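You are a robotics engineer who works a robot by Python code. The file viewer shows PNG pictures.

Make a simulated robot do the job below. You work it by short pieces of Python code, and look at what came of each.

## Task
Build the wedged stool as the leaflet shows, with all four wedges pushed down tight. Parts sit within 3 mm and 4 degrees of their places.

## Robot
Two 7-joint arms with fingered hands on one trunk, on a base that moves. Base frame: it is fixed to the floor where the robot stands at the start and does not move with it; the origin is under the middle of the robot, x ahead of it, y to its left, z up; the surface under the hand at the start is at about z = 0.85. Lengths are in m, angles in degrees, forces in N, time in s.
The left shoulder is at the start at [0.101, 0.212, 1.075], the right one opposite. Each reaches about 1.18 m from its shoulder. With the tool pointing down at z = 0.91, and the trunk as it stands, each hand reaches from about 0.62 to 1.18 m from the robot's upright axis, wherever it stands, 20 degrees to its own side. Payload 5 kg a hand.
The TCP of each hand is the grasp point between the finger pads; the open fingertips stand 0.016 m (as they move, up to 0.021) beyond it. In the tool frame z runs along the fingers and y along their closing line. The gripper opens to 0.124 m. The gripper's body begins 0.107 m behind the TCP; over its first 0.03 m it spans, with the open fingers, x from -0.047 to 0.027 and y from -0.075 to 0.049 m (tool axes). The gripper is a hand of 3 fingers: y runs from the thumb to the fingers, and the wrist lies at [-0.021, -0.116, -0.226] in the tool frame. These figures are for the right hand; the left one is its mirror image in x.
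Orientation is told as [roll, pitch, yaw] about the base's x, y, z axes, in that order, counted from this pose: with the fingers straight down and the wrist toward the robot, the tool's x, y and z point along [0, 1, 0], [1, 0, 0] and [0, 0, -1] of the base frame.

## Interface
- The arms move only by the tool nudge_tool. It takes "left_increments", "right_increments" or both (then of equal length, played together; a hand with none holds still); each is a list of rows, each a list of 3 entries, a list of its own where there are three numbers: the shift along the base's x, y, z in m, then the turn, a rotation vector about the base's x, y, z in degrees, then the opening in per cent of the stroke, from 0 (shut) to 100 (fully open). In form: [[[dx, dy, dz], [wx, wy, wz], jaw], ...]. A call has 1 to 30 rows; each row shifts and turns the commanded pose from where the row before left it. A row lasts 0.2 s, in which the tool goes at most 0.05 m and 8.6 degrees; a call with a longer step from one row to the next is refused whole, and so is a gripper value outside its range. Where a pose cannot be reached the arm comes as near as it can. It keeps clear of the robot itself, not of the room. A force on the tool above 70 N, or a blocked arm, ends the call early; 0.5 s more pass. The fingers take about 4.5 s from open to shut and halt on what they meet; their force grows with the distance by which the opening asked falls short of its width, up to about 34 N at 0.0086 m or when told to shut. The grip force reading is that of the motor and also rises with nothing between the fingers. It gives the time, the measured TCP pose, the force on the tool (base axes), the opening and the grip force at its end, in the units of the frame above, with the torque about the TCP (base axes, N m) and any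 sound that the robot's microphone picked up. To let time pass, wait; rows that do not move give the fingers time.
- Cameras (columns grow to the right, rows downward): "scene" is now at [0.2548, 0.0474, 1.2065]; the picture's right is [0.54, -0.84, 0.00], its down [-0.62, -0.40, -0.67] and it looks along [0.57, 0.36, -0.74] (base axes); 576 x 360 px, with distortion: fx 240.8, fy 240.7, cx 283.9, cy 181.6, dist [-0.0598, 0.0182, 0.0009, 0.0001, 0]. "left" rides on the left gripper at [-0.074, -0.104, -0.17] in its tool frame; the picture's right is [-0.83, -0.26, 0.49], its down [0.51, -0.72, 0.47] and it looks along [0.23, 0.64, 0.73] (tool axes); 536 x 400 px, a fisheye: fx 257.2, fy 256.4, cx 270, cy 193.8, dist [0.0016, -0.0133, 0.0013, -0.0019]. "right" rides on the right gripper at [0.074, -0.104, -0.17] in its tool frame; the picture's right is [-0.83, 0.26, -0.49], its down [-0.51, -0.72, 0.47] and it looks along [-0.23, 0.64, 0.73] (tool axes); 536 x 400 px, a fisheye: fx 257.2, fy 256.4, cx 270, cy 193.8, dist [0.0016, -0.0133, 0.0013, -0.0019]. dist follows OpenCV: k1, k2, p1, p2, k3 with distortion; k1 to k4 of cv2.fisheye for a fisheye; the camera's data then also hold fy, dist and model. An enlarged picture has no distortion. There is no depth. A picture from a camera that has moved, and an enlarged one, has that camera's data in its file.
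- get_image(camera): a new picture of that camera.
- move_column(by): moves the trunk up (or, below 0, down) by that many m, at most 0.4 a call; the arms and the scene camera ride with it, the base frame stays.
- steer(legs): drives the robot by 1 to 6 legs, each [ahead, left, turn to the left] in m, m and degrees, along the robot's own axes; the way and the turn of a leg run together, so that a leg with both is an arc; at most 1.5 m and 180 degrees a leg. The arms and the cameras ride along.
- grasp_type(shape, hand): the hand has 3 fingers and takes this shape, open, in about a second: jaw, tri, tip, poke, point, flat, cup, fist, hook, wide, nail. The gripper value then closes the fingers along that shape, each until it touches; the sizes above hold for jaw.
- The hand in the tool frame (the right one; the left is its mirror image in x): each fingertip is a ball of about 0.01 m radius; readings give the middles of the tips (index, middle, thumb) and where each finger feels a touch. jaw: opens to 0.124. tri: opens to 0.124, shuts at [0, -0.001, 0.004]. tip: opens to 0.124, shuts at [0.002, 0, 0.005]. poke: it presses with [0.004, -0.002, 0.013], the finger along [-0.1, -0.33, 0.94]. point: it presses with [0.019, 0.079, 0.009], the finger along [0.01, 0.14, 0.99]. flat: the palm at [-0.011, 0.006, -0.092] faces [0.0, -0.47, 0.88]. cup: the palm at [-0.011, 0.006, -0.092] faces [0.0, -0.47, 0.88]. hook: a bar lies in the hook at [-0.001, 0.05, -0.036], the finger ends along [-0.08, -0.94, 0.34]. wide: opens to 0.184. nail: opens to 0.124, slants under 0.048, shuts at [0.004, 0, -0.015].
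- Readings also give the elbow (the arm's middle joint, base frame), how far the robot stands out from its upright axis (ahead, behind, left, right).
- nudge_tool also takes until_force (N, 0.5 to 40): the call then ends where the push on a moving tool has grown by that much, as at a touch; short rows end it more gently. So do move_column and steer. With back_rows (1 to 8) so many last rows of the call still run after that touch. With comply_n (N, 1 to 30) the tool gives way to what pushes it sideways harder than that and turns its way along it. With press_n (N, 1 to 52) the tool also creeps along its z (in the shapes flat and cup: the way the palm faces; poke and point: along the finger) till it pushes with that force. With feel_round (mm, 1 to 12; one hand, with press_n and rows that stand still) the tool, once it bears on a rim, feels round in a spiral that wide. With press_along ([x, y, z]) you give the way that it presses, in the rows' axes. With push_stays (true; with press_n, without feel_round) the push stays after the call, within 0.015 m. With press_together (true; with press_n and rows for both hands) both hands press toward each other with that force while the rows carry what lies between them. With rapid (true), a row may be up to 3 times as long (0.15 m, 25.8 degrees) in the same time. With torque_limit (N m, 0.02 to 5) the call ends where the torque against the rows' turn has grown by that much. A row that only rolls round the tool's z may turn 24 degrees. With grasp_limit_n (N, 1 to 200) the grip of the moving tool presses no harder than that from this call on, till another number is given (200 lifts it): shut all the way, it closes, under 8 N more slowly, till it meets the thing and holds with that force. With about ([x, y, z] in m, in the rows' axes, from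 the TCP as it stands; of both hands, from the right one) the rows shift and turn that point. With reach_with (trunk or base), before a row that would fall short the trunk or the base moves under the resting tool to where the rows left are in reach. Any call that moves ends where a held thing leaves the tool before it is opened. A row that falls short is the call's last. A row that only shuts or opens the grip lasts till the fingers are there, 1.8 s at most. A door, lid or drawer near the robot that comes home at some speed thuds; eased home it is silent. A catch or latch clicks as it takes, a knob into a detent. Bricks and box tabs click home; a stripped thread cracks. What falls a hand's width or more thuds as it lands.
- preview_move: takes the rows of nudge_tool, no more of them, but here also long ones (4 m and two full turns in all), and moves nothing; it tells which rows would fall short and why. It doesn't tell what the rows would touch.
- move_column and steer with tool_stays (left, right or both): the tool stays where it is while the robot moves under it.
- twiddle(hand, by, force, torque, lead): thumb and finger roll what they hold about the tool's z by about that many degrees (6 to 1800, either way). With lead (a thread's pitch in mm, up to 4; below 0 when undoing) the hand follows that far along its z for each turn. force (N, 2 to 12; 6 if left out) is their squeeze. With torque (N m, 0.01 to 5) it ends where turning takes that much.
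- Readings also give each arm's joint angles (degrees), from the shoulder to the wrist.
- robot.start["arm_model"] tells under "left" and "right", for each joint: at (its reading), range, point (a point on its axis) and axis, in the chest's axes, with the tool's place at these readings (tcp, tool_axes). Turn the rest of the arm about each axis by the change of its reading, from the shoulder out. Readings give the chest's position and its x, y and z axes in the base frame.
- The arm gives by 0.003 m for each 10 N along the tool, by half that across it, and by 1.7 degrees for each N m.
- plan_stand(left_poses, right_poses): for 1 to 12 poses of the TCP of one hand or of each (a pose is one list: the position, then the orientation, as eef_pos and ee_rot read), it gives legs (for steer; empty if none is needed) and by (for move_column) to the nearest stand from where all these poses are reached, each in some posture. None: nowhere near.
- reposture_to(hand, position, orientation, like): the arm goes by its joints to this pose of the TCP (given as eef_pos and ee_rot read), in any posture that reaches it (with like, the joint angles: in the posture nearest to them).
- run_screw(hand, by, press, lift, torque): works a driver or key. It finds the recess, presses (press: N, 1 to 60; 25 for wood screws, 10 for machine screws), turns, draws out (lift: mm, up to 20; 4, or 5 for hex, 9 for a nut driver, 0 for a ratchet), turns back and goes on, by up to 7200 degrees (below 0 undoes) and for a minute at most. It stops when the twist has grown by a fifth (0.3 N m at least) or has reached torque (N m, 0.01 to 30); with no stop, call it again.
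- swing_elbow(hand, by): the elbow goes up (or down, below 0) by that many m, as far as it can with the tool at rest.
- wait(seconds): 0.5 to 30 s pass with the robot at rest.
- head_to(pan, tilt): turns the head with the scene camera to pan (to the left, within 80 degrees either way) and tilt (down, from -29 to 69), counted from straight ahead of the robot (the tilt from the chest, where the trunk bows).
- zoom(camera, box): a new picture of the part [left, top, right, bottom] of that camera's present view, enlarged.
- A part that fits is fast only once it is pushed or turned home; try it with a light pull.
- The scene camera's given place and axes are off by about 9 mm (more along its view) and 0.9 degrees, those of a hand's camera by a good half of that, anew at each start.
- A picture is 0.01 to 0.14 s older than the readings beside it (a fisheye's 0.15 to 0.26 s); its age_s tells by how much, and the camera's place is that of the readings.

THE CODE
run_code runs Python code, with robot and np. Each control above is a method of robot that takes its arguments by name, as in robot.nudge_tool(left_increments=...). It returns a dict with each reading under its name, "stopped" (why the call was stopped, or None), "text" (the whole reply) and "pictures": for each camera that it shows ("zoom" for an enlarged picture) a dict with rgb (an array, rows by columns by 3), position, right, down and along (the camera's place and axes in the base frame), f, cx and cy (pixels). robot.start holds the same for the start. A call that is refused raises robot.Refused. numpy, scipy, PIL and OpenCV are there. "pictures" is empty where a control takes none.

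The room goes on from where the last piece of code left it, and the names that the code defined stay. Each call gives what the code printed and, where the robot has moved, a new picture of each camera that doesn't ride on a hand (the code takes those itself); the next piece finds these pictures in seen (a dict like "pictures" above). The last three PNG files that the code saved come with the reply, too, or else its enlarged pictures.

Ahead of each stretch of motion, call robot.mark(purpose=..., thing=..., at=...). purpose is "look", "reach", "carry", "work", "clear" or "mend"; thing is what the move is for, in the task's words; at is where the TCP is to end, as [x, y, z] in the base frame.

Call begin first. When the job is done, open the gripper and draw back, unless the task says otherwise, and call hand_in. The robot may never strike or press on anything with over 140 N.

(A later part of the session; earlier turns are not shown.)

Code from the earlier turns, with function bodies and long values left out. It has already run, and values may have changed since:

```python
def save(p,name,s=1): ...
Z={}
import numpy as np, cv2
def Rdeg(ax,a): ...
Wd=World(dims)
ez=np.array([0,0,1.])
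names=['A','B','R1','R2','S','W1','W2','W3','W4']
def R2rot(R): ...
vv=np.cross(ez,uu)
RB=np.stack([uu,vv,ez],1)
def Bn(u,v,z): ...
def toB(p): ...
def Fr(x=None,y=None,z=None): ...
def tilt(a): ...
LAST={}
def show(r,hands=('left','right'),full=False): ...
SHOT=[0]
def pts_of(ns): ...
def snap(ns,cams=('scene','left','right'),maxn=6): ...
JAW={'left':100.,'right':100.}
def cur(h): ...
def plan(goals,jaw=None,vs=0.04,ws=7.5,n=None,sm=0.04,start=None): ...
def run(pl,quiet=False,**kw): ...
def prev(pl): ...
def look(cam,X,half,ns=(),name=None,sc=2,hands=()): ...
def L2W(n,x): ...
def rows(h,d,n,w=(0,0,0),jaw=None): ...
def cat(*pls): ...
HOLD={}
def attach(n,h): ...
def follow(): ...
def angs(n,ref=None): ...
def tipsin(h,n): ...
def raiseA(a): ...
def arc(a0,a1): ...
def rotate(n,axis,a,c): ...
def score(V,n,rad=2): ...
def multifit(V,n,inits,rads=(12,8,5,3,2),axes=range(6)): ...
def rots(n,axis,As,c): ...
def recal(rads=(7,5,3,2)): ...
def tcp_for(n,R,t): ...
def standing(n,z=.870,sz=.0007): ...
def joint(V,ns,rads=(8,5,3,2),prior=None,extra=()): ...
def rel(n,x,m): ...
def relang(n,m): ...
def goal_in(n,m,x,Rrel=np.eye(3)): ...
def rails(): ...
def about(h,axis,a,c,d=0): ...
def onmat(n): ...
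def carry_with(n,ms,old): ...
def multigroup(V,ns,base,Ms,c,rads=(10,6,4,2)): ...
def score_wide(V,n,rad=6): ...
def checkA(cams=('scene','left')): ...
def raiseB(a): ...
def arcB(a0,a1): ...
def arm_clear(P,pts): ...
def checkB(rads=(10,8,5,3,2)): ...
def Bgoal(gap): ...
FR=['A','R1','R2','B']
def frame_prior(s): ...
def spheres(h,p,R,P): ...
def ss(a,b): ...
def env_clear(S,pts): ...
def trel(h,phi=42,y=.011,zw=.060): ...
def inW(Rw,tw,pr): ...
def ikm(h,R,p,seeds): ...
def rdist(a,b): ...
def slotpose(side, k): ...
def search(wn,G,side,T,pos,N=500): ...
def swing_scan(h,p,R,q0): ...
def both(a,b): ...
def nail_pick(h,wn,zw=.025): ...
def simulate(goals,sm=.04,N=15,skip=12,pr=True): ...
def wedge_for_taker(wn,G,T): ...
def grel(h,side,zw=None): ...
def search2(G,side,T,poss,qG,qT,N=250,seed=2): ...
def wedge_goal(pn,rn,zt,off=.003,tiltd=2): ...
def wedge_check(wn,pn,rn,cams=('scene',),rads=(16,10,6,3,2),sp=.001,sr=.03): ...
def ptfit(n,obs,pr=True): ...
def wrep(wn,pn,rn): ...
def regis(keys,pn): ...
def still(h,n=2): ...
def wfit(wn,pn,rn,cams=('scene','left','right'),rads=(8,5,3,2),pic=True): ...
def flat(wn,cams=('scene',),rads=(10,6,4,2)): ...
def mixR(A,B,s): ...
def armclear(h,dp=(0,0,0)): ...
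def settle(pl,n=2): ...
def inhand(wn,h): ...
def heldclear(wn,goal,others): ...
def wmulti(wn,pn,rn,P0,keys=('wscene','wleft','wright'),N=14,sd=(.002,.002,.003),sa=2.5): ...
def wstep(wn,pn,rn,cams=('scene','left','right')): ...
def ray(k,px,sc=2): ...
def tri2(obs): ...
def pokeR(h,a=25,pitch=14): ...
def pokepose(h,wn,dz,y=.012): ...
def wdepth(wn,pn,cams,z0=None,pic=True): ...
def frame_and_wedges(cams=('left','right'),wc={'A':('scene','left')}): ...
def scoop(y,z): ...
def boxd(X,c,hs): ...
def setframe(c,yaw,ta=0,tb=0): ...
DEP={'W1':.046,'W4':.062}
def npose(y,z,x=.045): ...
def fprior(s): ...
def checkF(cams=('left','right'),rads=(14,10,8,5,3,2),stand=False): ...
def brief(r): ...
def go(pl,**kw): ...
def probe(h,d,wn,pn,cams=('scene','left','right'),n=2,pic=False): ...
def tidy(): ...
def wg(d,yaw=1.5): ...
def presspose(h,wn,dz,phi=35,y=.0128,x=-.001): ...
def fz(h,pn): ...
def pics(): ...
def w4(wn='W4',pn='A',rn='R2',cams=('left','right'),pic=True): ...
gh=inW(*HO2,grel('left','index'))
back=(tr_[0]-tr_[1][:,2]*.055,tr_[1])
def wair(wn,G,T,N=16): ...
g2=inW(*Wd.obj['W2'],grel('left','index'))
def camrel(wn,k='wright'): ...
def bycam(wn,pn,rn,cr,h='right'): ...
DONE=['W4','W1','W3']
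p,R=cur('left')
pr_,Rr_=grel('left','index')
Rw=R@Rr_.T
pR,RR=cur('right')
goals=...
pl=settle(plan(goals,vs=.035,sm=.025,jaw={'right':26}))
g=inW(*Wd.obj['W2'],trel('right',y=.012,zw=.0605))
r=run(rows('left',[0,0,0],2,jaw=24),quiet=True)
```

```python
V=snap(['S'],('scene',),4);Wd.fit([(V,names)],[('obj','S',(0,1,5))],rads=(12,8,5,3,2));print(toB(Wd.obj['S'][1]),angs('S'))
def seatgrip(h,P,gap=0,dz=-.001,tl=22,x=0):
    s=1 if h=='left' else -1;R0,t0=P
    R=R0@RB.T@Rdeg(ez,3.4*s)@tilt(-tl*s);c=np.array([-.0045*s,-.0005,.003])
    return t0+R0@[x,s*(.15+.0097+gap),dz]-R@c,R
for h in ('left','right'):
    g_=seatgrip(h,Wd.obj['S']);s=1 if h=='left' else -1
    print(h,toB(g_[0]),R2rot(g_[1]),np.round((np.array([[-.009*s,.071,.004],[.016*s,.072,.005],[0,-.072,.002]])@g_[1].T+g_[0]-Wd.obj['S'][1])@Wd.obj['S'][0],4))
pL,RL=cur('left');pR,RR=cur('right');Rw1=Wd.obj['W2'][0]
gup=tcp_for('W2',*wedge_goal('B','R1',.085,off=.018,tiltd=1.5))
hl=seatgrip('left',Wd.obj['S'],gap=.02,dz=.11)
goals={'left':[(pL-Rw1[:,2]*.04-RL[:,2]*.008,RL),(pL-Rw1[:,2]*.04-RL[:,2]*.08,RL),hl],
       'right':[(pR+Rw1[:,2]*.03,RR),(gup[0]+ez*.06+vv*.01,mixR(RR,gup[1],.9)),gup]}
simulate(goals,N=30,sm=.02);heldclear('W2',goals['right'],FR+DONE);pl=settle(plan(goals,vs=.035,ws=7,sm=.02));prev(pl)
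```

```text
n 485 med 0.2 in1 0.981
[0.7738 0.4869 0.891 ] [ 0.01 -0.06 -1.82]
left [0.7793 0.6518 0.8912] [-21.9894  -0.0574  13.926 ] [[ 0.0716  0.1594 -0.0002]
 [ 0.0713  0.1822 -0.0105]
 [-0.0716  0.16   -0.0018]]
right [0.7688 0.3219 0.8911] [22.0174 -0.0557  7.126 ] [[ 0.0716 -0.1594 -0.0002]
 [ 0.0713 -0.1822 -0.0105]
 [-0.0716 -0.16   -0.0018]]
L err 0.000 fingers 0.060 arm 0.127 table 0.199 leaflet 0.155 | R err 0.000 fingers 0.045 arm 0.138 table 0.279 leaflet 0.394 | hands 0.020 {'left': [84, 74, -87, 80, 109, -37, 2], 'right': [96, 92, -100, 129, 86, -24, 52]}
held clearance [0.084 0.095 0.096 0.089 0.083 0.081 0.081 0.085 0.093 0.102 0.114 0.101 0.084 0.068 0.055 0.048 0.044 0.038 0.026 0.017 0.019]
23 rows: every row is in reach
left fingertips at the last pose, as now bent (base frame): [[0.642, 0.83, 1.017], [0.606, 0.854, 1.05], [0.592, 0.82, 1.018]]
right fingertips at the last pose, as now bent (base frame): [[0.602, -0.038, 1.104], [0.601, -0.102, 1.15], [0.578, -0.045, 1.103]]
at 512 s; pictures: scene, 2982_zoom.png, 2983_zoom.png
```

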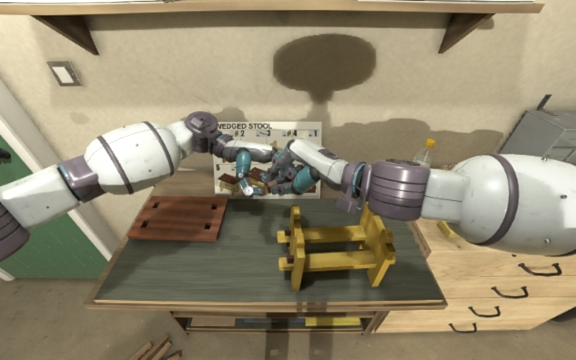

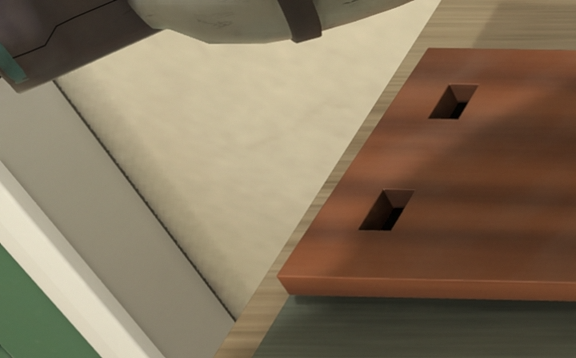

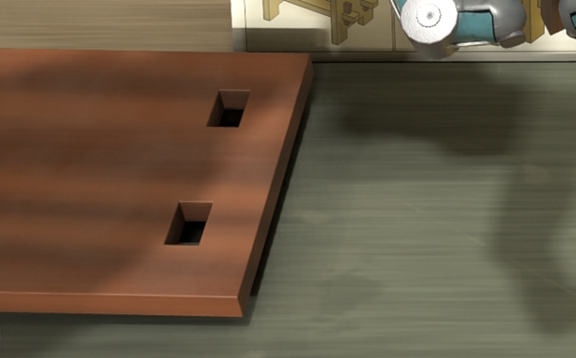

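```python
pl=settle(plan(goals,vs=.035,ws=7,sm=.02,jaw={'left':lambda s:24 if s<.3 else 90}))
robot.mark(purpose='carry',thing='wedge',at=tcp_for('W2',*wedge_goal('B','R1',-.033,off=.001))[0].tolist())
r=go(pl);follow();P0=Wd.obj['W2']
frame_and_wedges(cams=('right',),wc={})
wfit('W2','B','R1',cams=('scene','right'),pic=False,rads=(16,10,6,3,2));wmulti('W2','B','R1',P0,keys=('wscene','wright'))
```

```text
left uvz [0.7794 0.6704 1.001 ] rot [-21.9, 0.6, 13.8] F [-0.1 -0.3 -0.6] M [ 0.02 -0.01  0.  ] gap 0.111 gf 0.0 q [83.7, 73.5, -86.2, 79.0, 108.9, -37.9, 2.1] elb [0.23 0.78 1.31]
right uvz [ 0.571  -0.1707  1.1062] rot [43.2, 0.5, 9.7] F [-0.1 -0.3 -0.2] M [-0.01  0.01  0.01] gap 0.0057 gf 10.1 q [91.6, 92.3, -95.4, 129.2, 84.4, -24.1, 53.1] elb [ 0.09 -0.57  1.35]
   | left_mean force: [0.49, 0.94, -0.05]
   | right_mean force: [-0.12, -0.01, 0.16]
   | right_touch: [[0.0028, 0.0028, 0.0047], -, [0.0015, -0.0059, 0.0047]]
   | left joints allow a turn about the tool's z of: [90.0, -160.0]
   | right joints allow a turn about the tool's z of: [140.0, 0.0]
n 3244 med 0.208 in1 0.925
('right', 197) [ 0.6 -1.1 -1.  -0.4 -0.1 -0.1]
A [0.5996 0.0971 0.8702] [ 2.84 -0.06  3.17] B [ 0.6116 -0.1262  0.8697] [ 0.2  -0.12  3.37]
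R1 shoulder gaps mm [0.2 0.5] vs A [-2.65  0.01 -0.06]
R2 shoulder gaps mm [0.  0.4] vs A [-2.68 -0.02 -0.13]
n 120 med 0.123 in1 0.983
W2 tip edge vs slot mm [-0.3 14.2 86.6] head [ -0.9  18.7 156.4] ang [-3.68 -0.48  0.09]
93.1 W2 tip edge vs slot mm [-0.3 14.2 86.6] head [ -0.9  18.7 156.4] ang [-3.68 -0.48  0.1 ]
93.2 W2 tip edge vs slot mm [-0.3 14.2 86.6] head [ -0.9  18.7 156.4] ang [-3.68 -0.48  0.09]
93.4 W2 tip edge vs slot mm [-0.4 14.5 86.4] head [ -0.9  18.7 156.3] ang [-3.42 -0.39  0.03]
94.1 W2 tip edge vs slot mm [-0.3 14.3 86.5] head [ -0.9  18.7 156.4] ang [-3.66 -0.48  0.07]
at 516 s; pictures: scene, g.png
```

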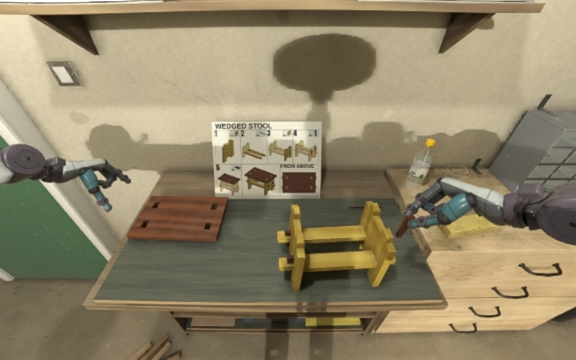

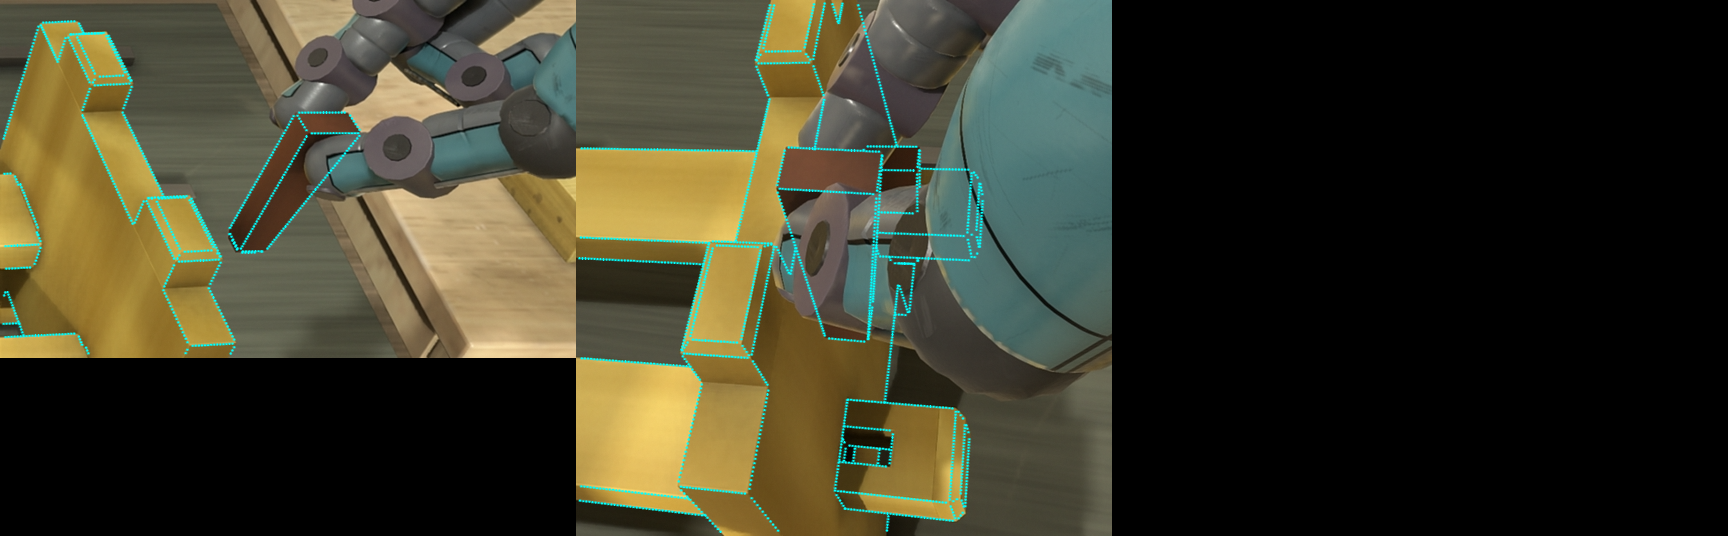

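```python
cr=camrel('W2')
g=tcp_for('W2',*wedge_goal('B','R1',.005,off=.003,tiltd=.6))
pl=settle(plan({'right':[(g[0]+ez*.02-vv*.005,g[1]),g]},vs=.015,ws=3),3);assert 'every row' in robot.preview_move(**pl)['text']
r=go(pl);bycam('W2','B','R1',cr)
```

```text
right uvz [ 0.5692 -0.156   1.0258] rot [40.5, 0.3, 9.7] F [ 0.6  0.3 -0.6] M [ 0.02 -0.02 -0.01] gap 0.0057 gf 9.9 q [84.7, 87.9, -98.7, 127.9, 61.5, -18.6, 69.0] elb [ 0.12 -0.57  1.34]
   | left_mean force: [0.26, 0.05, 0.01]
   | right_mean force: [0.43, -0.28, -0.25]
   | right_touch: [[0.0018, 0.004, 0.0052], -, [0.0012, -0.0064, 0.0037]]
   | right joints allow a turn about the tool's z of: [140.0, 0.0]
W2 tip edge vs slot mm [0.3 2.6 4.7] head [-0.3  3.6 74.7] ang [-0.89 -0.47  0.13]
at 519 s; pictures: scene, wright.png
```

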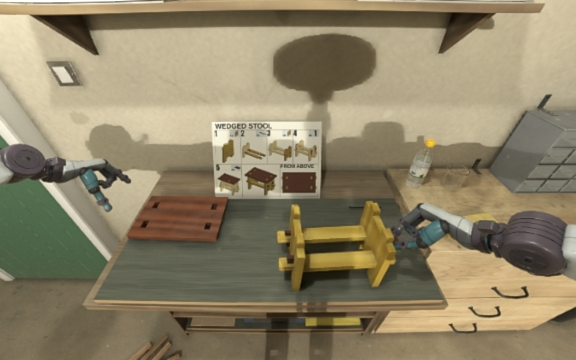

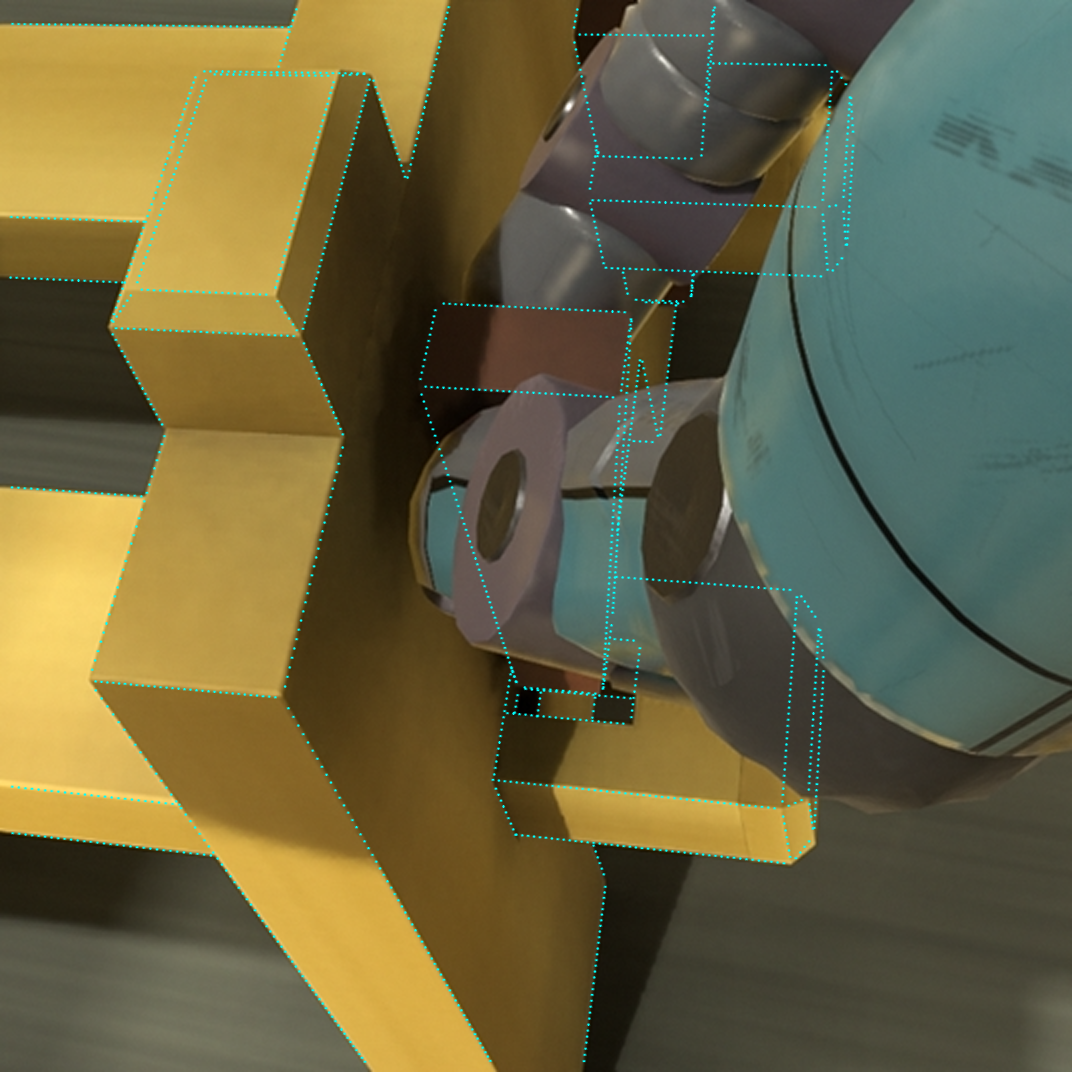

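```python
RBp=Wd.obj['B'][0]
r=run(cat(rows('right',RBp@[-.0002,0,-.002],1),rows('right',-ez*.007,6),rows('right',RBp@[0,-.0005,-.016],5),rows('right',RBp@[0,-.0012,-.012],4)),until_force=3)
bycam('W2','B','R1',cr)
if not r['stopped']:
    HOLD.pop('W2');r=run(rows('right',[0,0,0],1,jaw=22),quiet=True);print(r['stopped'],r['right_finger_gap'])
    DONE=['W4','W1','W3','W2'];DEP['W2']=.042
    Wd.obj['W2']=(Wd.obj['B'][0],L2W('B',[rel('R1',[0,-.126,0],'B')[0],.009,.0878-.042]))
    im=wdepth('W2','B',('right',));tidy();save(im[0],'b.png',2)
```

```text
right uvz [ 0.5682 -0.1543  0.9895] rot [40.4, -0.1, 9.8] F [-0.2  0.6 -0.5] M [-0.   -0.02  0.01] gap 0.0035 gf 9.7 q [86.5, 85.6, -105.9, 125.6, 49.7, -14.5, 78.2] elb [ 0.13 -0.57  1.34]
   | right_touch: [[0.0029, 0.0038, 0.0043], -, [0.0018, -0.0054, 0.0039]]
   | right joints allow a turn about the tool's z of: [140.0, 0.0]
W2 tip edge vs slot mm [ -0.7   1.  -31.7] head [-0.6  1.9 38.3] ang [-0.73  0.05  0.29]
None 0.0296
W2 depth mm 43.5
at 524 s; pictures: scene, wright.png, b.png
```

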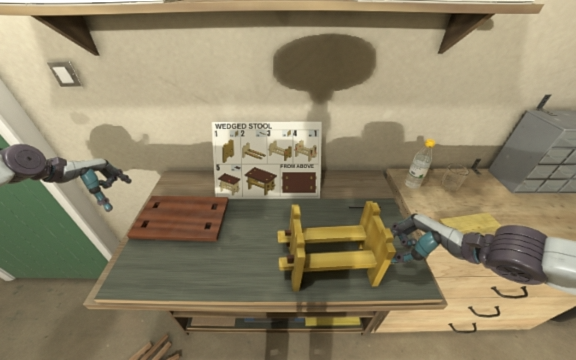

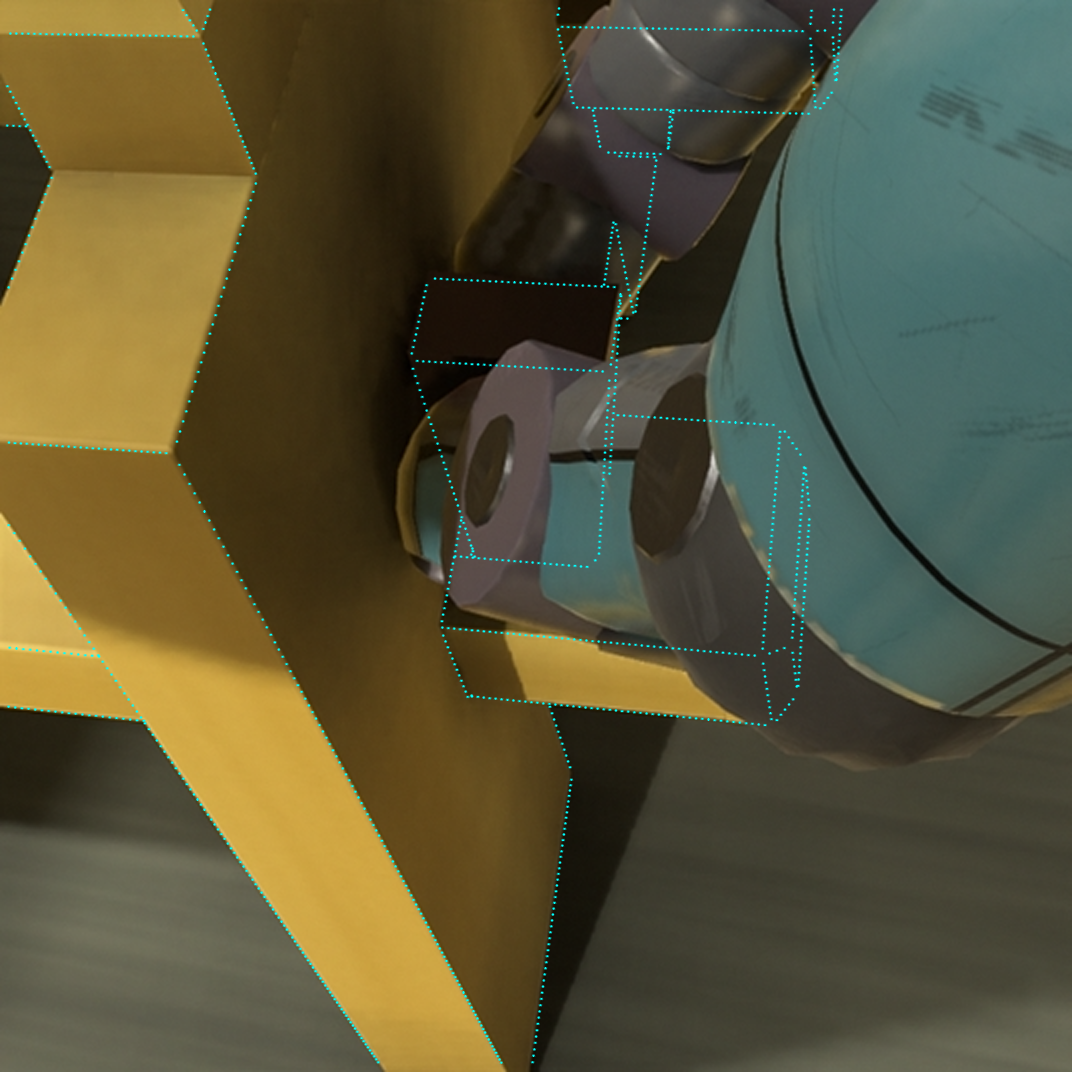

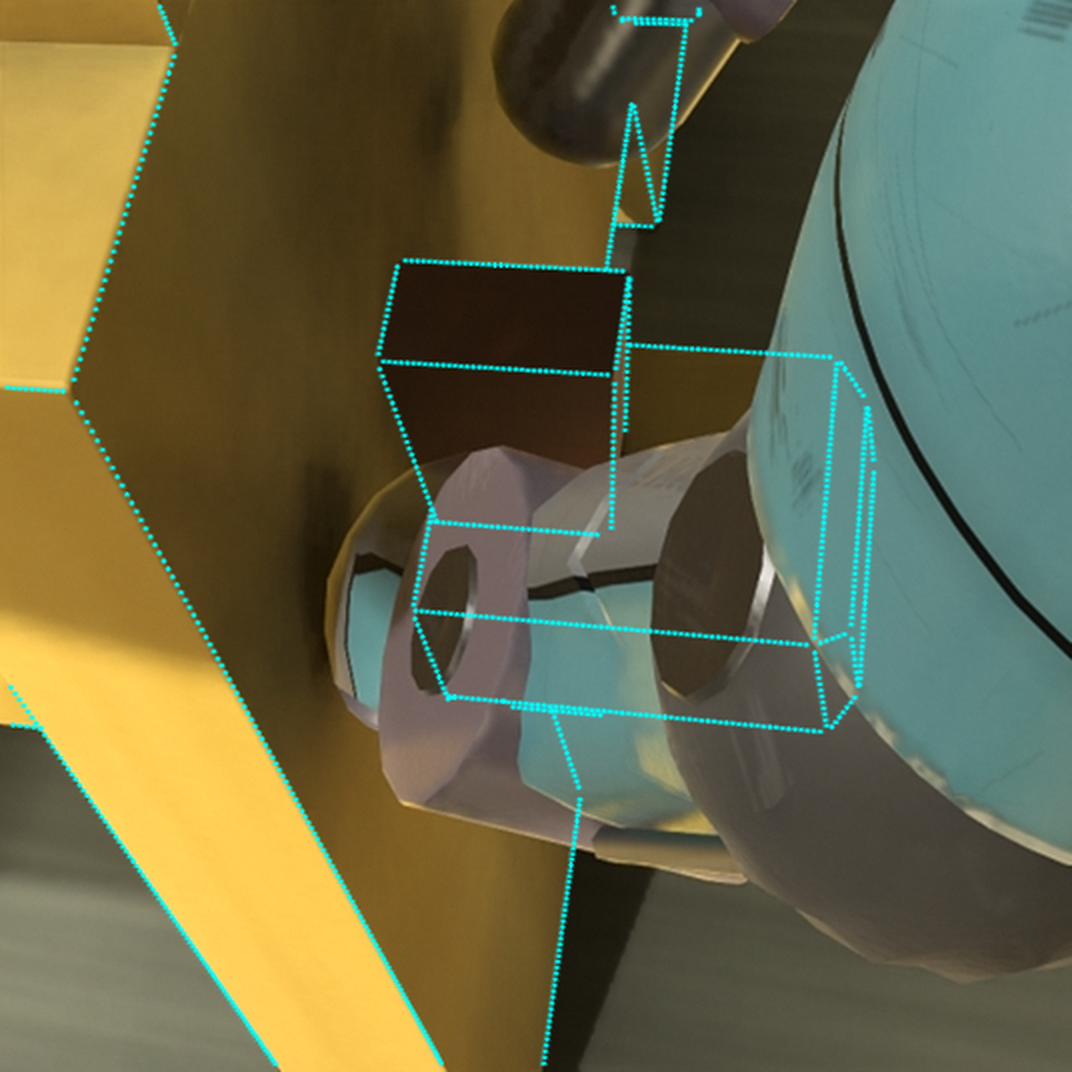

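```python
DEP['W2']=.0435
pR,RR=cur('right');gr=seatgrip('right',Wd.obj['S'],gap=.012,dz=0);gl=seatgrip('left',Wd.obj['S'],gap=.012,dz=0)
print(LAST['left_fingertips'])
fp=pts_of(FR)[::2]
for tl in (22,15):
    g_=seatgrip('right',Wd.obj['S'],gap=.012,dz=0,tl=tl);print(tl);swing_scan('right',g_[0],g_[1],[110,30,-115,100,40,-60,100])
goals={'right':[(pR-RR[:,2]*.03,RR),(pR+ez*.15-vv*.02,RR),(Bn(.70,.12,1.16),gr[1]),(gr[0]+ez*.15-vv*.01,gr[1]),gr],'left':[gl]}
simulate(goals,N=40,sm=.025);prev(plan(goals,sm=.025))
```

```text
[[-0.0002, 0.0644, 0.0052], [0.0133, -0.0043, -0.0575], [0.0005, -0.0663, 0.0032]]
22
   [0.27 0.02 0.94] [ 33. -12. -25.  89.  -5. -72.  40.] -0.035
   [ 0.32 -0.06  0.96] [ 40.  -2. -38.  89.   3. -73.  54.] -0.065
   [ 0.38 -0.12  0.99] [ 48.   7. -52.  89.  11. -71.  67.] -0.078
   [ 0.43 -0.17  1.05] [ 58.  13. -66.  89.  18. -68.  80.] -0.074
   [ 0.47 -0.19  1.12] [ 69.  16. -81.  89.  24. -63.  93.] -0.042
   [ 0.51 -0.19  1.2 ] [ 81.  16. -97.  89.  30. -58. 105.] -0.015
   [ 0.52 -0.19  1.24] [  87.   15. -104.   89.   32.  -55.  111.] -0.004
   [ 0.54 -0.15  1.31] [  97.   11. -119.   89.   35.  -48.  124.] 0.019
   [ 0.55 -0.1   1.38] [ 107.    5. -133.   89.   37.  -41.  138.] 0.043
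   [ 0.54 -0.04  1.44] [ 114.   -4. -145.   89.   35.  -34.  154.] 0.054
15
   [0.29 0.03 0.95] [ 35. -13. -28.  88. -10. -77.  40.] -0.02
   [ 0.34 -0.05  0.97] [ 42.  -3. -41.  88.  -0. -78.  53.] -0.056
   [ 0.39 -0.11  1.01] [ 51.   5. -54.  88.   9. -77.  66.] -0.078
   [ 0.44 -0.15  1.06] [ 61.  11. -68.  88.  18. -74.  78.] -0.067
   [ 0.48 -0.17  1.13] [ 72.  14. -83.  88.  26. -69.  90.] -0.033
   [ 0.52 -0.17  1.21] [ 83.  13. -98.  88.  33. -64. 102.] -0.004
   [ 0.53 -0.16  1.25] [  89.   12. -106.   88.   36.  -60.  107.] 0.011
   [ 0.55 -0.13  1.33] [ 100.    8. -121.   88.   42.  -52.  119.] 0.04
   [ 0.55 -0.07  1.4 ] [ 109.    1. -134.   88.   46.  -44.  131.] 0.066
L err 0.000 fingers 0.521 arm 0.508 table 0.089 leaflet 0.270 | R err 0.000 fingers 0.020 arm -0.007 table 0.089 leaflet 0.099 | hands 0.290 {'left': [74, 69, -87, 73, 115, -29, -6], 'right': [85, 16, -102, 89, 31, -56, 110]}
24 rows: every row is in reach
left fingertips at the last pose, as now bent (base frame): [[0.684, 0.83, 0.888], [0.608, 0.848, 0.94], [0.557, 0.799, 0.888]]
right fingertips at the last pose, as now bent (base frame): [[0.708, 0.474, 0.886], [0.684, 0.434, 0.941], [0.657, 0.465, 0.887]]
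at 524 s; pictures: scene
```

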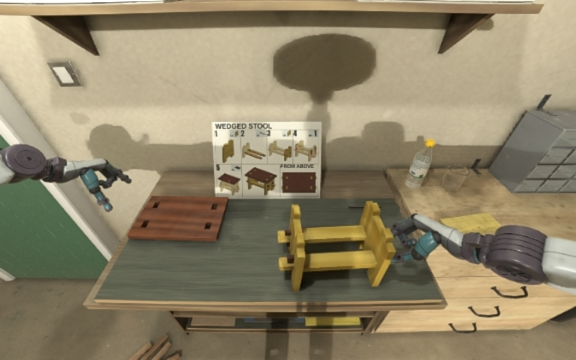

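```python
TL=19
def seatgrip(h,P,gap=0,dz=-.001,tl=TL,x=0):
    s=1 if h=='left' else -1;R0,t0=P
    R=R0@RB.T@Rdeg(ez,.3*s)@tilt(-tl*s);c=np.array([0,-.001,.0042])
    return t0+R0@[x,s*(.15+.0097+gap),dz]-R@c,R
gr=seatgrip('right',Wd.obj['S'],gap=.012,dz=0);gl=seatgrip('left',Wd.obj['S'],gap=.012,dz=0)
goals={'right':[(pR-RR[:,2]*.03,RR),(pR+ez*.15-vv*.02,RR),(Bn(.70,.12,1.16),gr[1]),(gr[0]+ez*.22-vv*.03,gr[1]),(gr[0]+ez*.11-vv*.005,gr[1])]}
simulate(goals,N=40,sm=.025);pl=plan(goals,sm=.025,jaw={'right':lambda s:22 if s<.3 else 100});assert 'every row' in robot.preview_move(**pl)['text']
robot.mark(purpose='mend',thing='seat',at=gr[0].tolist())
r=go(pl);armclear('right');armclear('right',-ez*.11)
```

```text
L err 0.000 fingers 0.526 arm 0.552 table 0.198 leaflet 0.299 | R err 0.000 fingers 0.020 arm 0.063 table 0.166 leaflet 0.153 | hands 0.293 {'left': [83, 73, -86, 79, 109, -37, 2], 'right': [94, 17, -100, 95, 43, -61, 102]}
right uvz [0.7694 0.3101 1.0042] rot [18.8, -0.1, 10.5] F [-0.2  0.   0.1] M [ 0.    0.01 -0.01] gap 0.1167 gf 0.1 q [94.5, 16.9, -99.7, 94.9, 42.7, -61.0, 101.8] elb [ 0.53 -0.2   1.3 ]
   | right joints allow a turn about the tool's z of: [110.0, -360.0]
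right frame 0.096 table 0.204 leaflet 0.153
right frame 0.002 table 0.094 leaflet 0.099
at 529 s; pictures: scene
```

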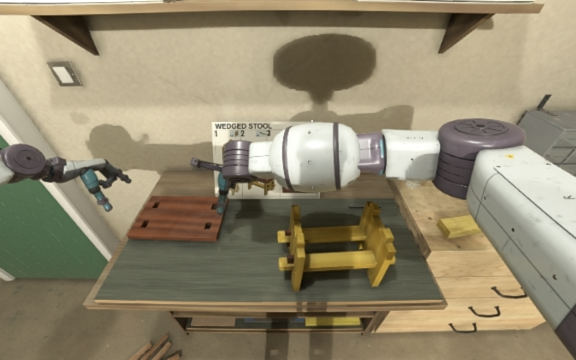

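```python
p=robot.zoom(camera='scene',box=[0,0,192,120])['pictures']['zoom'];p['cam']='scene';p['shot']=-1;Z['a']=p;save(p,'a.png',2)
print(toB(p['position']))
full=seen['scene'] if 'scene' in seen else None
for px in ((280,11),(100,54),(35,17),(280,171),(430,169)):
    u_=cv2.undistortPoints(np.array([[px]],float),np.array([[240.8,0,283.9],[0,240.7,181.6],[0,0,1]]),np.array([-0.0598,0.0182,0.0009,0.0001,0]))[0,0]
    d=toB(np.array(full['right'])*u_[0]+np.array(full['down'])*u_[1]+np.array(full['along']));o=toB(full['position'])
    print(px,[np.round(o+d*(U-o[0])/d[0],2).tolist() for U in (.8,.9,1.0,1.05)])
```

```text
[0.1981 0.1198 1.5308]
(280, 11) [[0.8, 0.13, 1.49], [0.9, 0.13, 1.48], [1.0, 0.13, 1.48], [1.05, 0.13, 1.47]]
(100, 54) [[0.8, 0.55, 1.41], [0.9, 0.62, 1.39], [1.0, 0.69, 1.37], [1.05, 0.73, 1.36]]
(35, 17) [[0.8, 0.65, 1.49], [0.9, 0.74, 1.48], [1.0, 0.83, 1.47], [1.05, 0.88, 1.47]]
(280, 171) [[0.8, 0.13, 1.07], [0.9, 0.13, 0.99], [1.0, 0.14, 0.92], [1.05, 0.14, 0.88]]
(430, 169) [[0.8, -0.35, 1.08], [0.9, -0.42, 1.0], [1.0, -0.5, 0.93], [1.05, -0.54, 0.89]]
at 531 s; pictures: a.png
```

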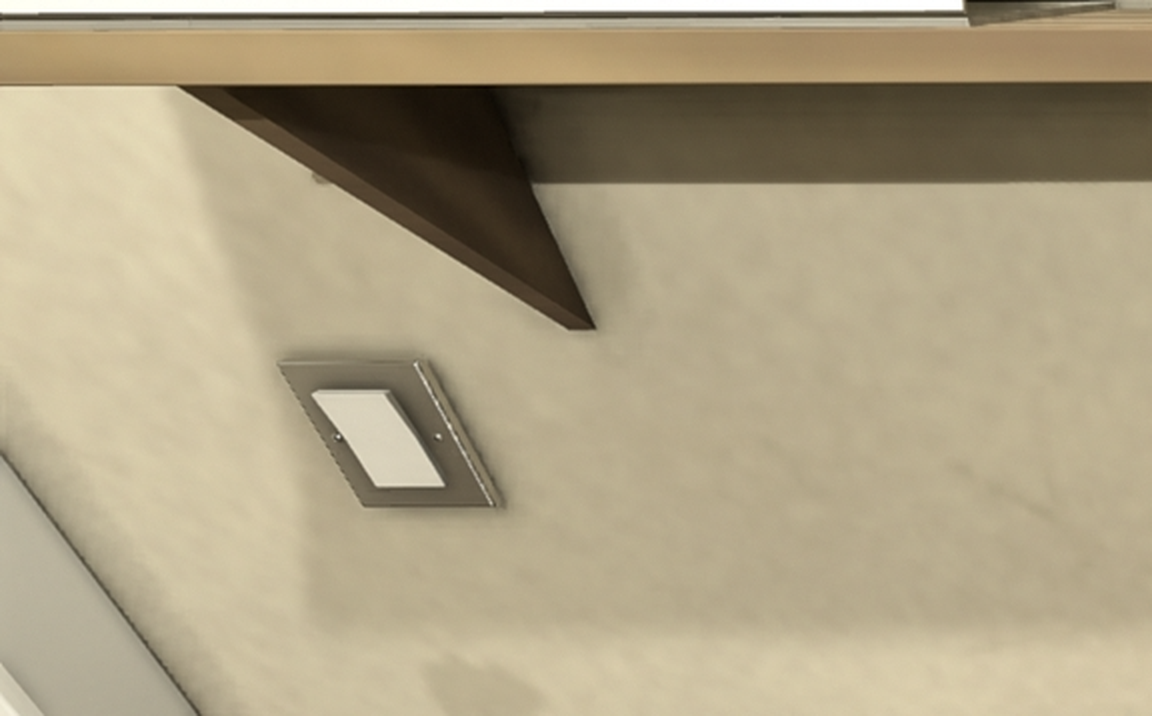

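```python
r=robot.swing_elbow(hand='right',by=.12);show(r,['right']);armclear('right',-ez*.11)
r=robot.grasp_type(shape='nail',hand='right');LAST.update(r);JAW['right']=100
g1=seatgrip('right',Wd.obj['S'],gap=.010,dz=.03);g2_=seatgrip('left',Wd.obj['S'],gap=.010,dz=.03)
r=go(settle(plan({'right':[g1],'left':[g2_]},vs=.02,jaw={'left':100})));armclear('right',-ez*.03)
print(tipsin('left','S'),tipsin('right','S'))
SHOT[0]+=1
a=look('left',L2W('S',[0,.15,0]),130,ns=['S'],hands=('left',));b=look('right',L2W('S',[0,-.15,0]),130,ns=['S'],hands=('right',));save(np.hstack([a,b]),'g.png',.8)
```

```text
right uvz [0.7691 0.3092 1.0055] rot [18.8, 0.0, 10.5] F [0.  0.1 0. ] M [ 0.02 -0.    0.  ] gap 0.1167 gf 0.1 q [108.9, 11.9, -118.5, 94.7, 48.6, -49.2, 115.5] elb [ 0.54 -0.16  1.41]
right frame 0.032 table 0.095 leaflet 0.1
right uvz [0.7693 0.316  0.9238] rot [19.3, -0.1, 9.9] F [-0.4  0.6  0.4] M [ 0.03 -0.02  0.02] gap 0.1167 gf 0.0 q [99.5, 11.3, -116.7, 90.2, 40.5, -49.6, 116.3] elb [ 0.54 -0.15  1.33]
left uvz [0.7805 0.658  0.9264] rot [-19.3, 0.0, 11.1] F [-0.1  0.1  0.1] M [-0.01 -0.03 -0.02] gap 0.1096 gf 0.0 q [77.9, 70.0, -86.8, 76.5, 109.0, -32.2, -2.7] elb [0.25 0.77 1.29]
   | left_mean force: [0.12, 0.68, -0.05]
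   | right_mean force: [-0.22, -0.39, -0.17]
   | left joints allow a turn about the tool's z of: [80.0, -170.0]
   | right joints allow a turn about the tool's z of: [120.0, -360.0]
right frame 0.025 table 0.093 leaflet 0.099
[[ 0.0728  0.1714  0.0328]
 [-0.0033  0.2028  0.0852]
 [-0.071   0.1699  0.0345]] [[ 0.0713 -0.1708  0.0291]
 [-0.0031 -0.2021  0.0819]
 [-0.0722 -0.1703  0.0301]]
at 538 s; pictures: scene, g.png
```

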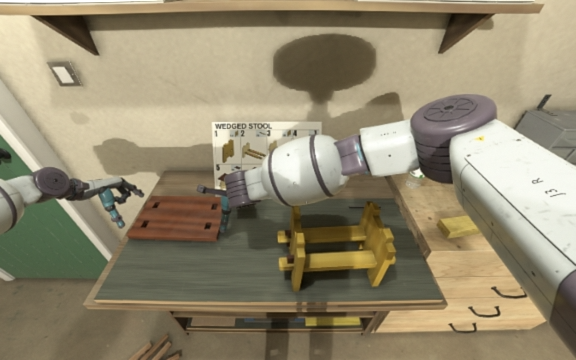

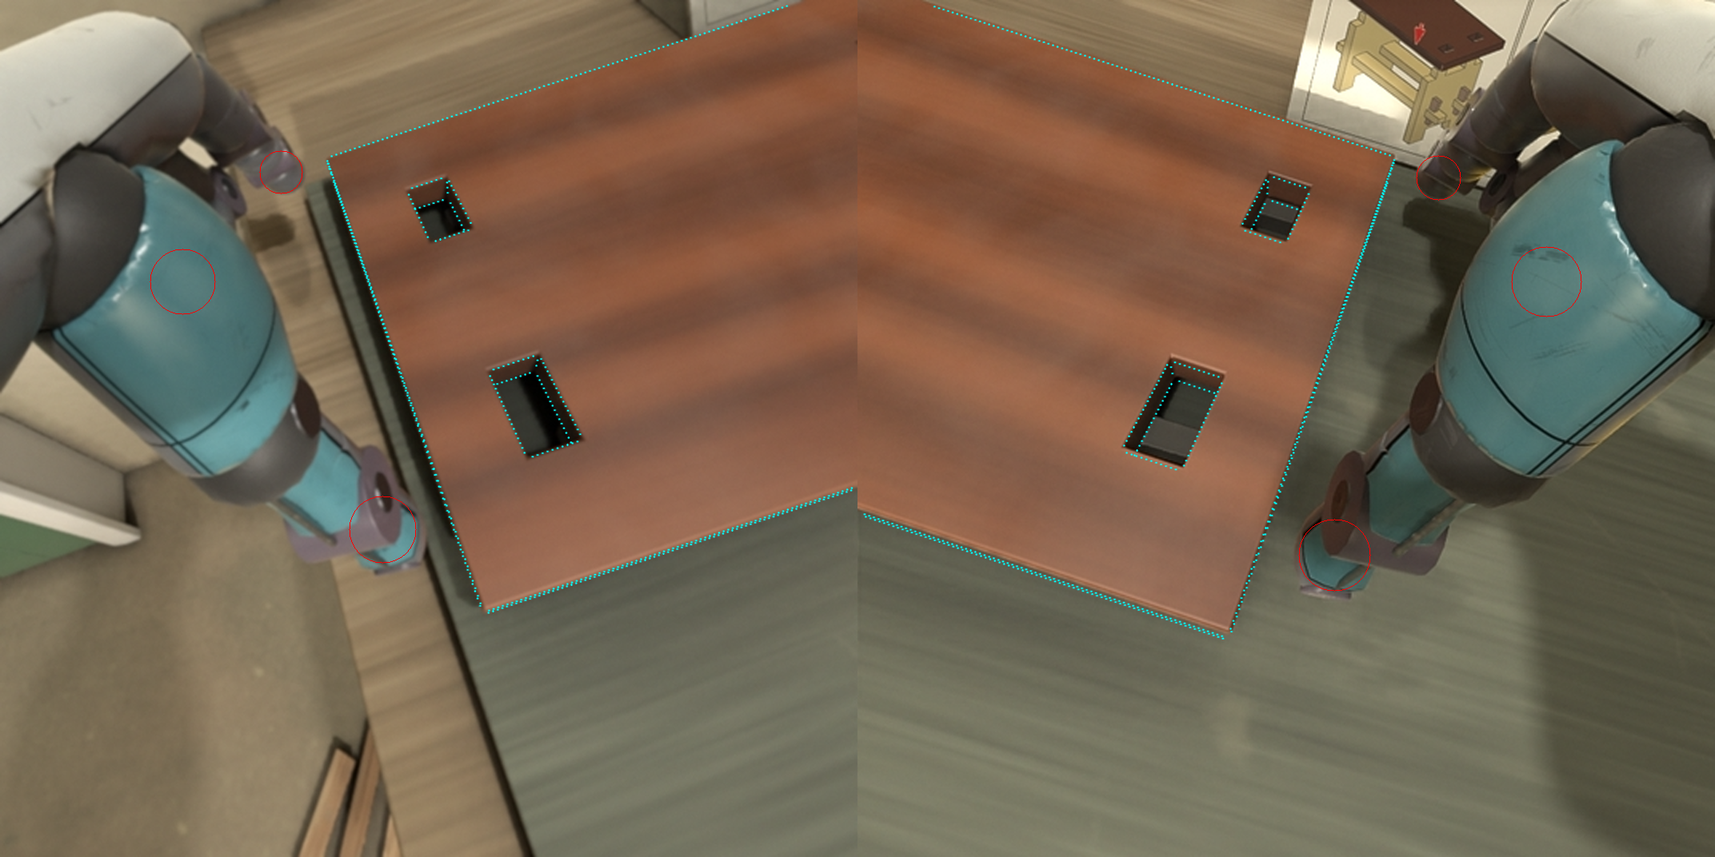

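```python
g1=seatgrip('right',Wd.obj['S'],gap=.001,dz=-.001);g2_=seatgrip('left',Wd.obj['S'],gap=.001,dz=-.001)
m1=seatgrip('right',Wd.obj['S'],gap=.008,dz=.002);m2=seatgrip('left',Wd.obj['S'],gap=.008,dz=.002)
r=go(plan({'right':[m1,g1],'left':[m2,g2_]},vs=.01,sm=.02),quiet=True);print(tipsin('left','S'),tipsin('right','S'));armclear('right')
def two(d,n,w=(0,0,0)): return {**rows('left',d,n,w),**rows('right',d,n,w)}
def mid(): return ((cur('left')[0]-cur('right')[0])/2).tolist()
r=run(two([0,0,0],6),press_n=18,press_together=True,about=mid())
print(tipsin('left','S'),tipsin('right','S'))
SHOT[0]+=1
a=look('left',L2W('S',[0,.15,0]),130,ns=['S'],hands=('left',));b=look('right',L2W('S',[0,-.15,0]),130,ns=['S'],hands=('right',));save(np.hstack([a,b]),'g.png',.8)
```

```text
[[ 0.073   0.1596 -0.0001]
 [-0.0029  0.191   0.0526]
 [-0.0708  0.159   0.0015]] [[ 0.0717 -0.1601 -0.0025]
 [-0.0025 -0.1914  0.0505]
 [-0.0718 -0.16   -0.0013]]
right frame 0.027 table 0.092 leaflet 0.098
left uvz [0.7787 0.6426 0.8926] rot [-18.3, 0.0, 11.1] F [ 0.6 20.9 -2.2] M [ 0.07 -0.15  0.11] gap 0.1111 gf 0.1 q [75.7, 68.6, -87.5, 76.7, 106.1, -28.9, -0.7] elb [0.26 0.77 1.27]
right uvz [0.771  0.3311 0.8933] rot [18.6, 0.3, 10.0] F [ -3.  -21.8   1.6] M [-0.06  0.11  0.05] gap 0.122 gf 0.1 q [96.7, 8.6, -117.0, 86.1, 39.7, -49.2, 116.0] elb [ 0.54 -0.13  1.31]
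   | left_mean force: [-1.61, 12.83, -0.22]
   | left_touch: [[-0.0051, 0.0726, 0.0052], -, [-0.0039, -0.0725, 0.0039]]
   | right_mean force: [1.41, -13.65, 2.14]
   | right_touch: [[0.0062, 0.0708, 0.0054], -, [0.0043, -0.0717, 0.0046]]
   | left joints allow a turn about the tool's z of: [80.0, 0.0]
   | right joints allow a turn about the tool's z of: [130.0, -160.0]
[[ 0.072   0.1573 -0.0012]
 [-0.0047  0.1865  0.0519]
 [-0.0725  0.1579 -0.0003]] [[ 0.0734 -0.1563 -0.0011]
 [-0.0015 -0.1863  0.0518]
 [-0.0699 -0.1589  0.0001]]
at 544 s; pictures: scene, g.png
```

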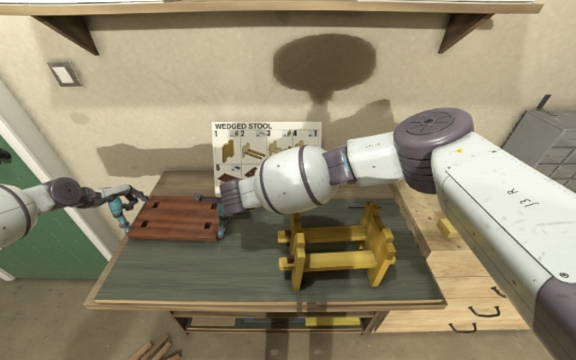

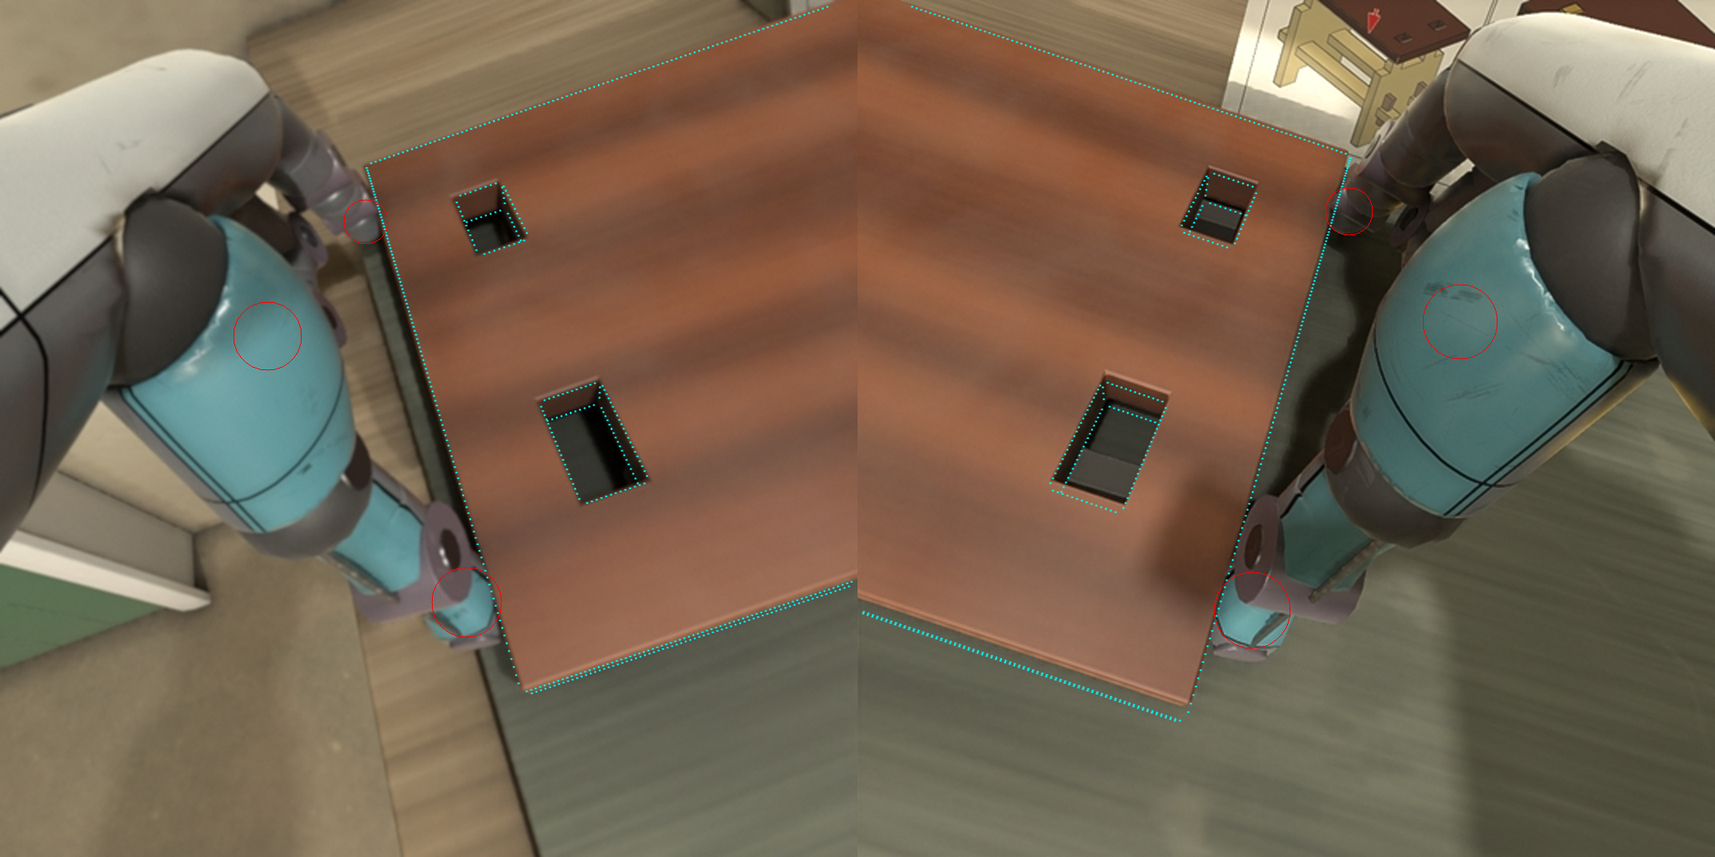

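```python
def splan(goals,**kw):
    R,t=Wd.obj['S'];pl=plan({'right':[(g[1],g[0]) for g in goals]},start={'right':(t,R)},**kw)
    return {'right_increments':pl['right_increments'],'left_increments':[[a,b,JAW['left']] for a,b,_ in pl['right_increments']]}
def hframe():
    (a,Ra),(b,Rb)=cur('left'),cur('right');y=(a-b)/np.linalg.norm(a-b);x=Ra[:,1]+Rb[:,1];x-=y*(x@y);x/=np.linalg.norm(x);return Fr(x=x,y=y),(a+b)/2
def sattach():
    global SREL;R,t=hframe();SREL=(R.T@Wd.obj['S'][0],R.T@(Wd.obj['S'][1]-t))
def sfollow(): R,t=hframe();Wd.obj['S']=(R@SREL[0],t+R@SREL[1])
def srun(pl,f=18,**kw):
    r=run(pl,quiet=True,press_n=f,press_together=True,about=(Wd.obj['S'][1]-cur('right')[0]).tolist(),**kw);sfollow()
    print(r['stopped'],'seat',toB(Wd.obj['S'][1]),angs('S'),[np.round(toB(r.get(h+'_mean force',r[h+'_contact_force'])),1) for h in ('left','right')],r.get('left_touch'),r.get('right_touch'));return r
def sfit(cams=('left','right'),rads=(14,10,6,3,2)):
    V=snap(['S'],('scene',),maxn=6);Wd.fit([(V,names)],[('obj','S')],rads=rads,verbose=False)
    SHOT[0]-=1;V+=snap(['S'],cams,maxn=4);Wd.fit([(V,names)],[('obj','S')],rads=(10,6,4,3))
    print('seat',toB(Wd.obj['S'][1]),angs('S'),np.round(tipsin('left','S')[[0,2]],4).tolist(),np.round(tipsin('right','S')[[0,2]],4).tolist());sattach();return V
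sattach()
r=srun(settle(two(ez*.024,5),2))
SHOT[0]+=1
a=look('left',L2W('S',[0,.15,0]),130,ns=['S'],hands=('left',));b=look('right',L2W('S',[0,-.15,0]),130,ns=['S'],hands=('right',));save(np.hstack([a,b]),'g.png',.8)
```

```text
None seat [0.775  0.488  0.9143] [ 0.29 -0.16 -2.23] [array([ 2.9, 18.8, -3.1]), array([ -3.2, -18.8,  -3.1])] [[-0.0078, 0.0608, 0.008], None, [-0.0079, -0.0671, 0.0052]] [[0.0065, 0.0698, 0.0065], None, [0.0029, -0.0675, 0.0041]]
at 548 s; pictures: scene, g.png
```

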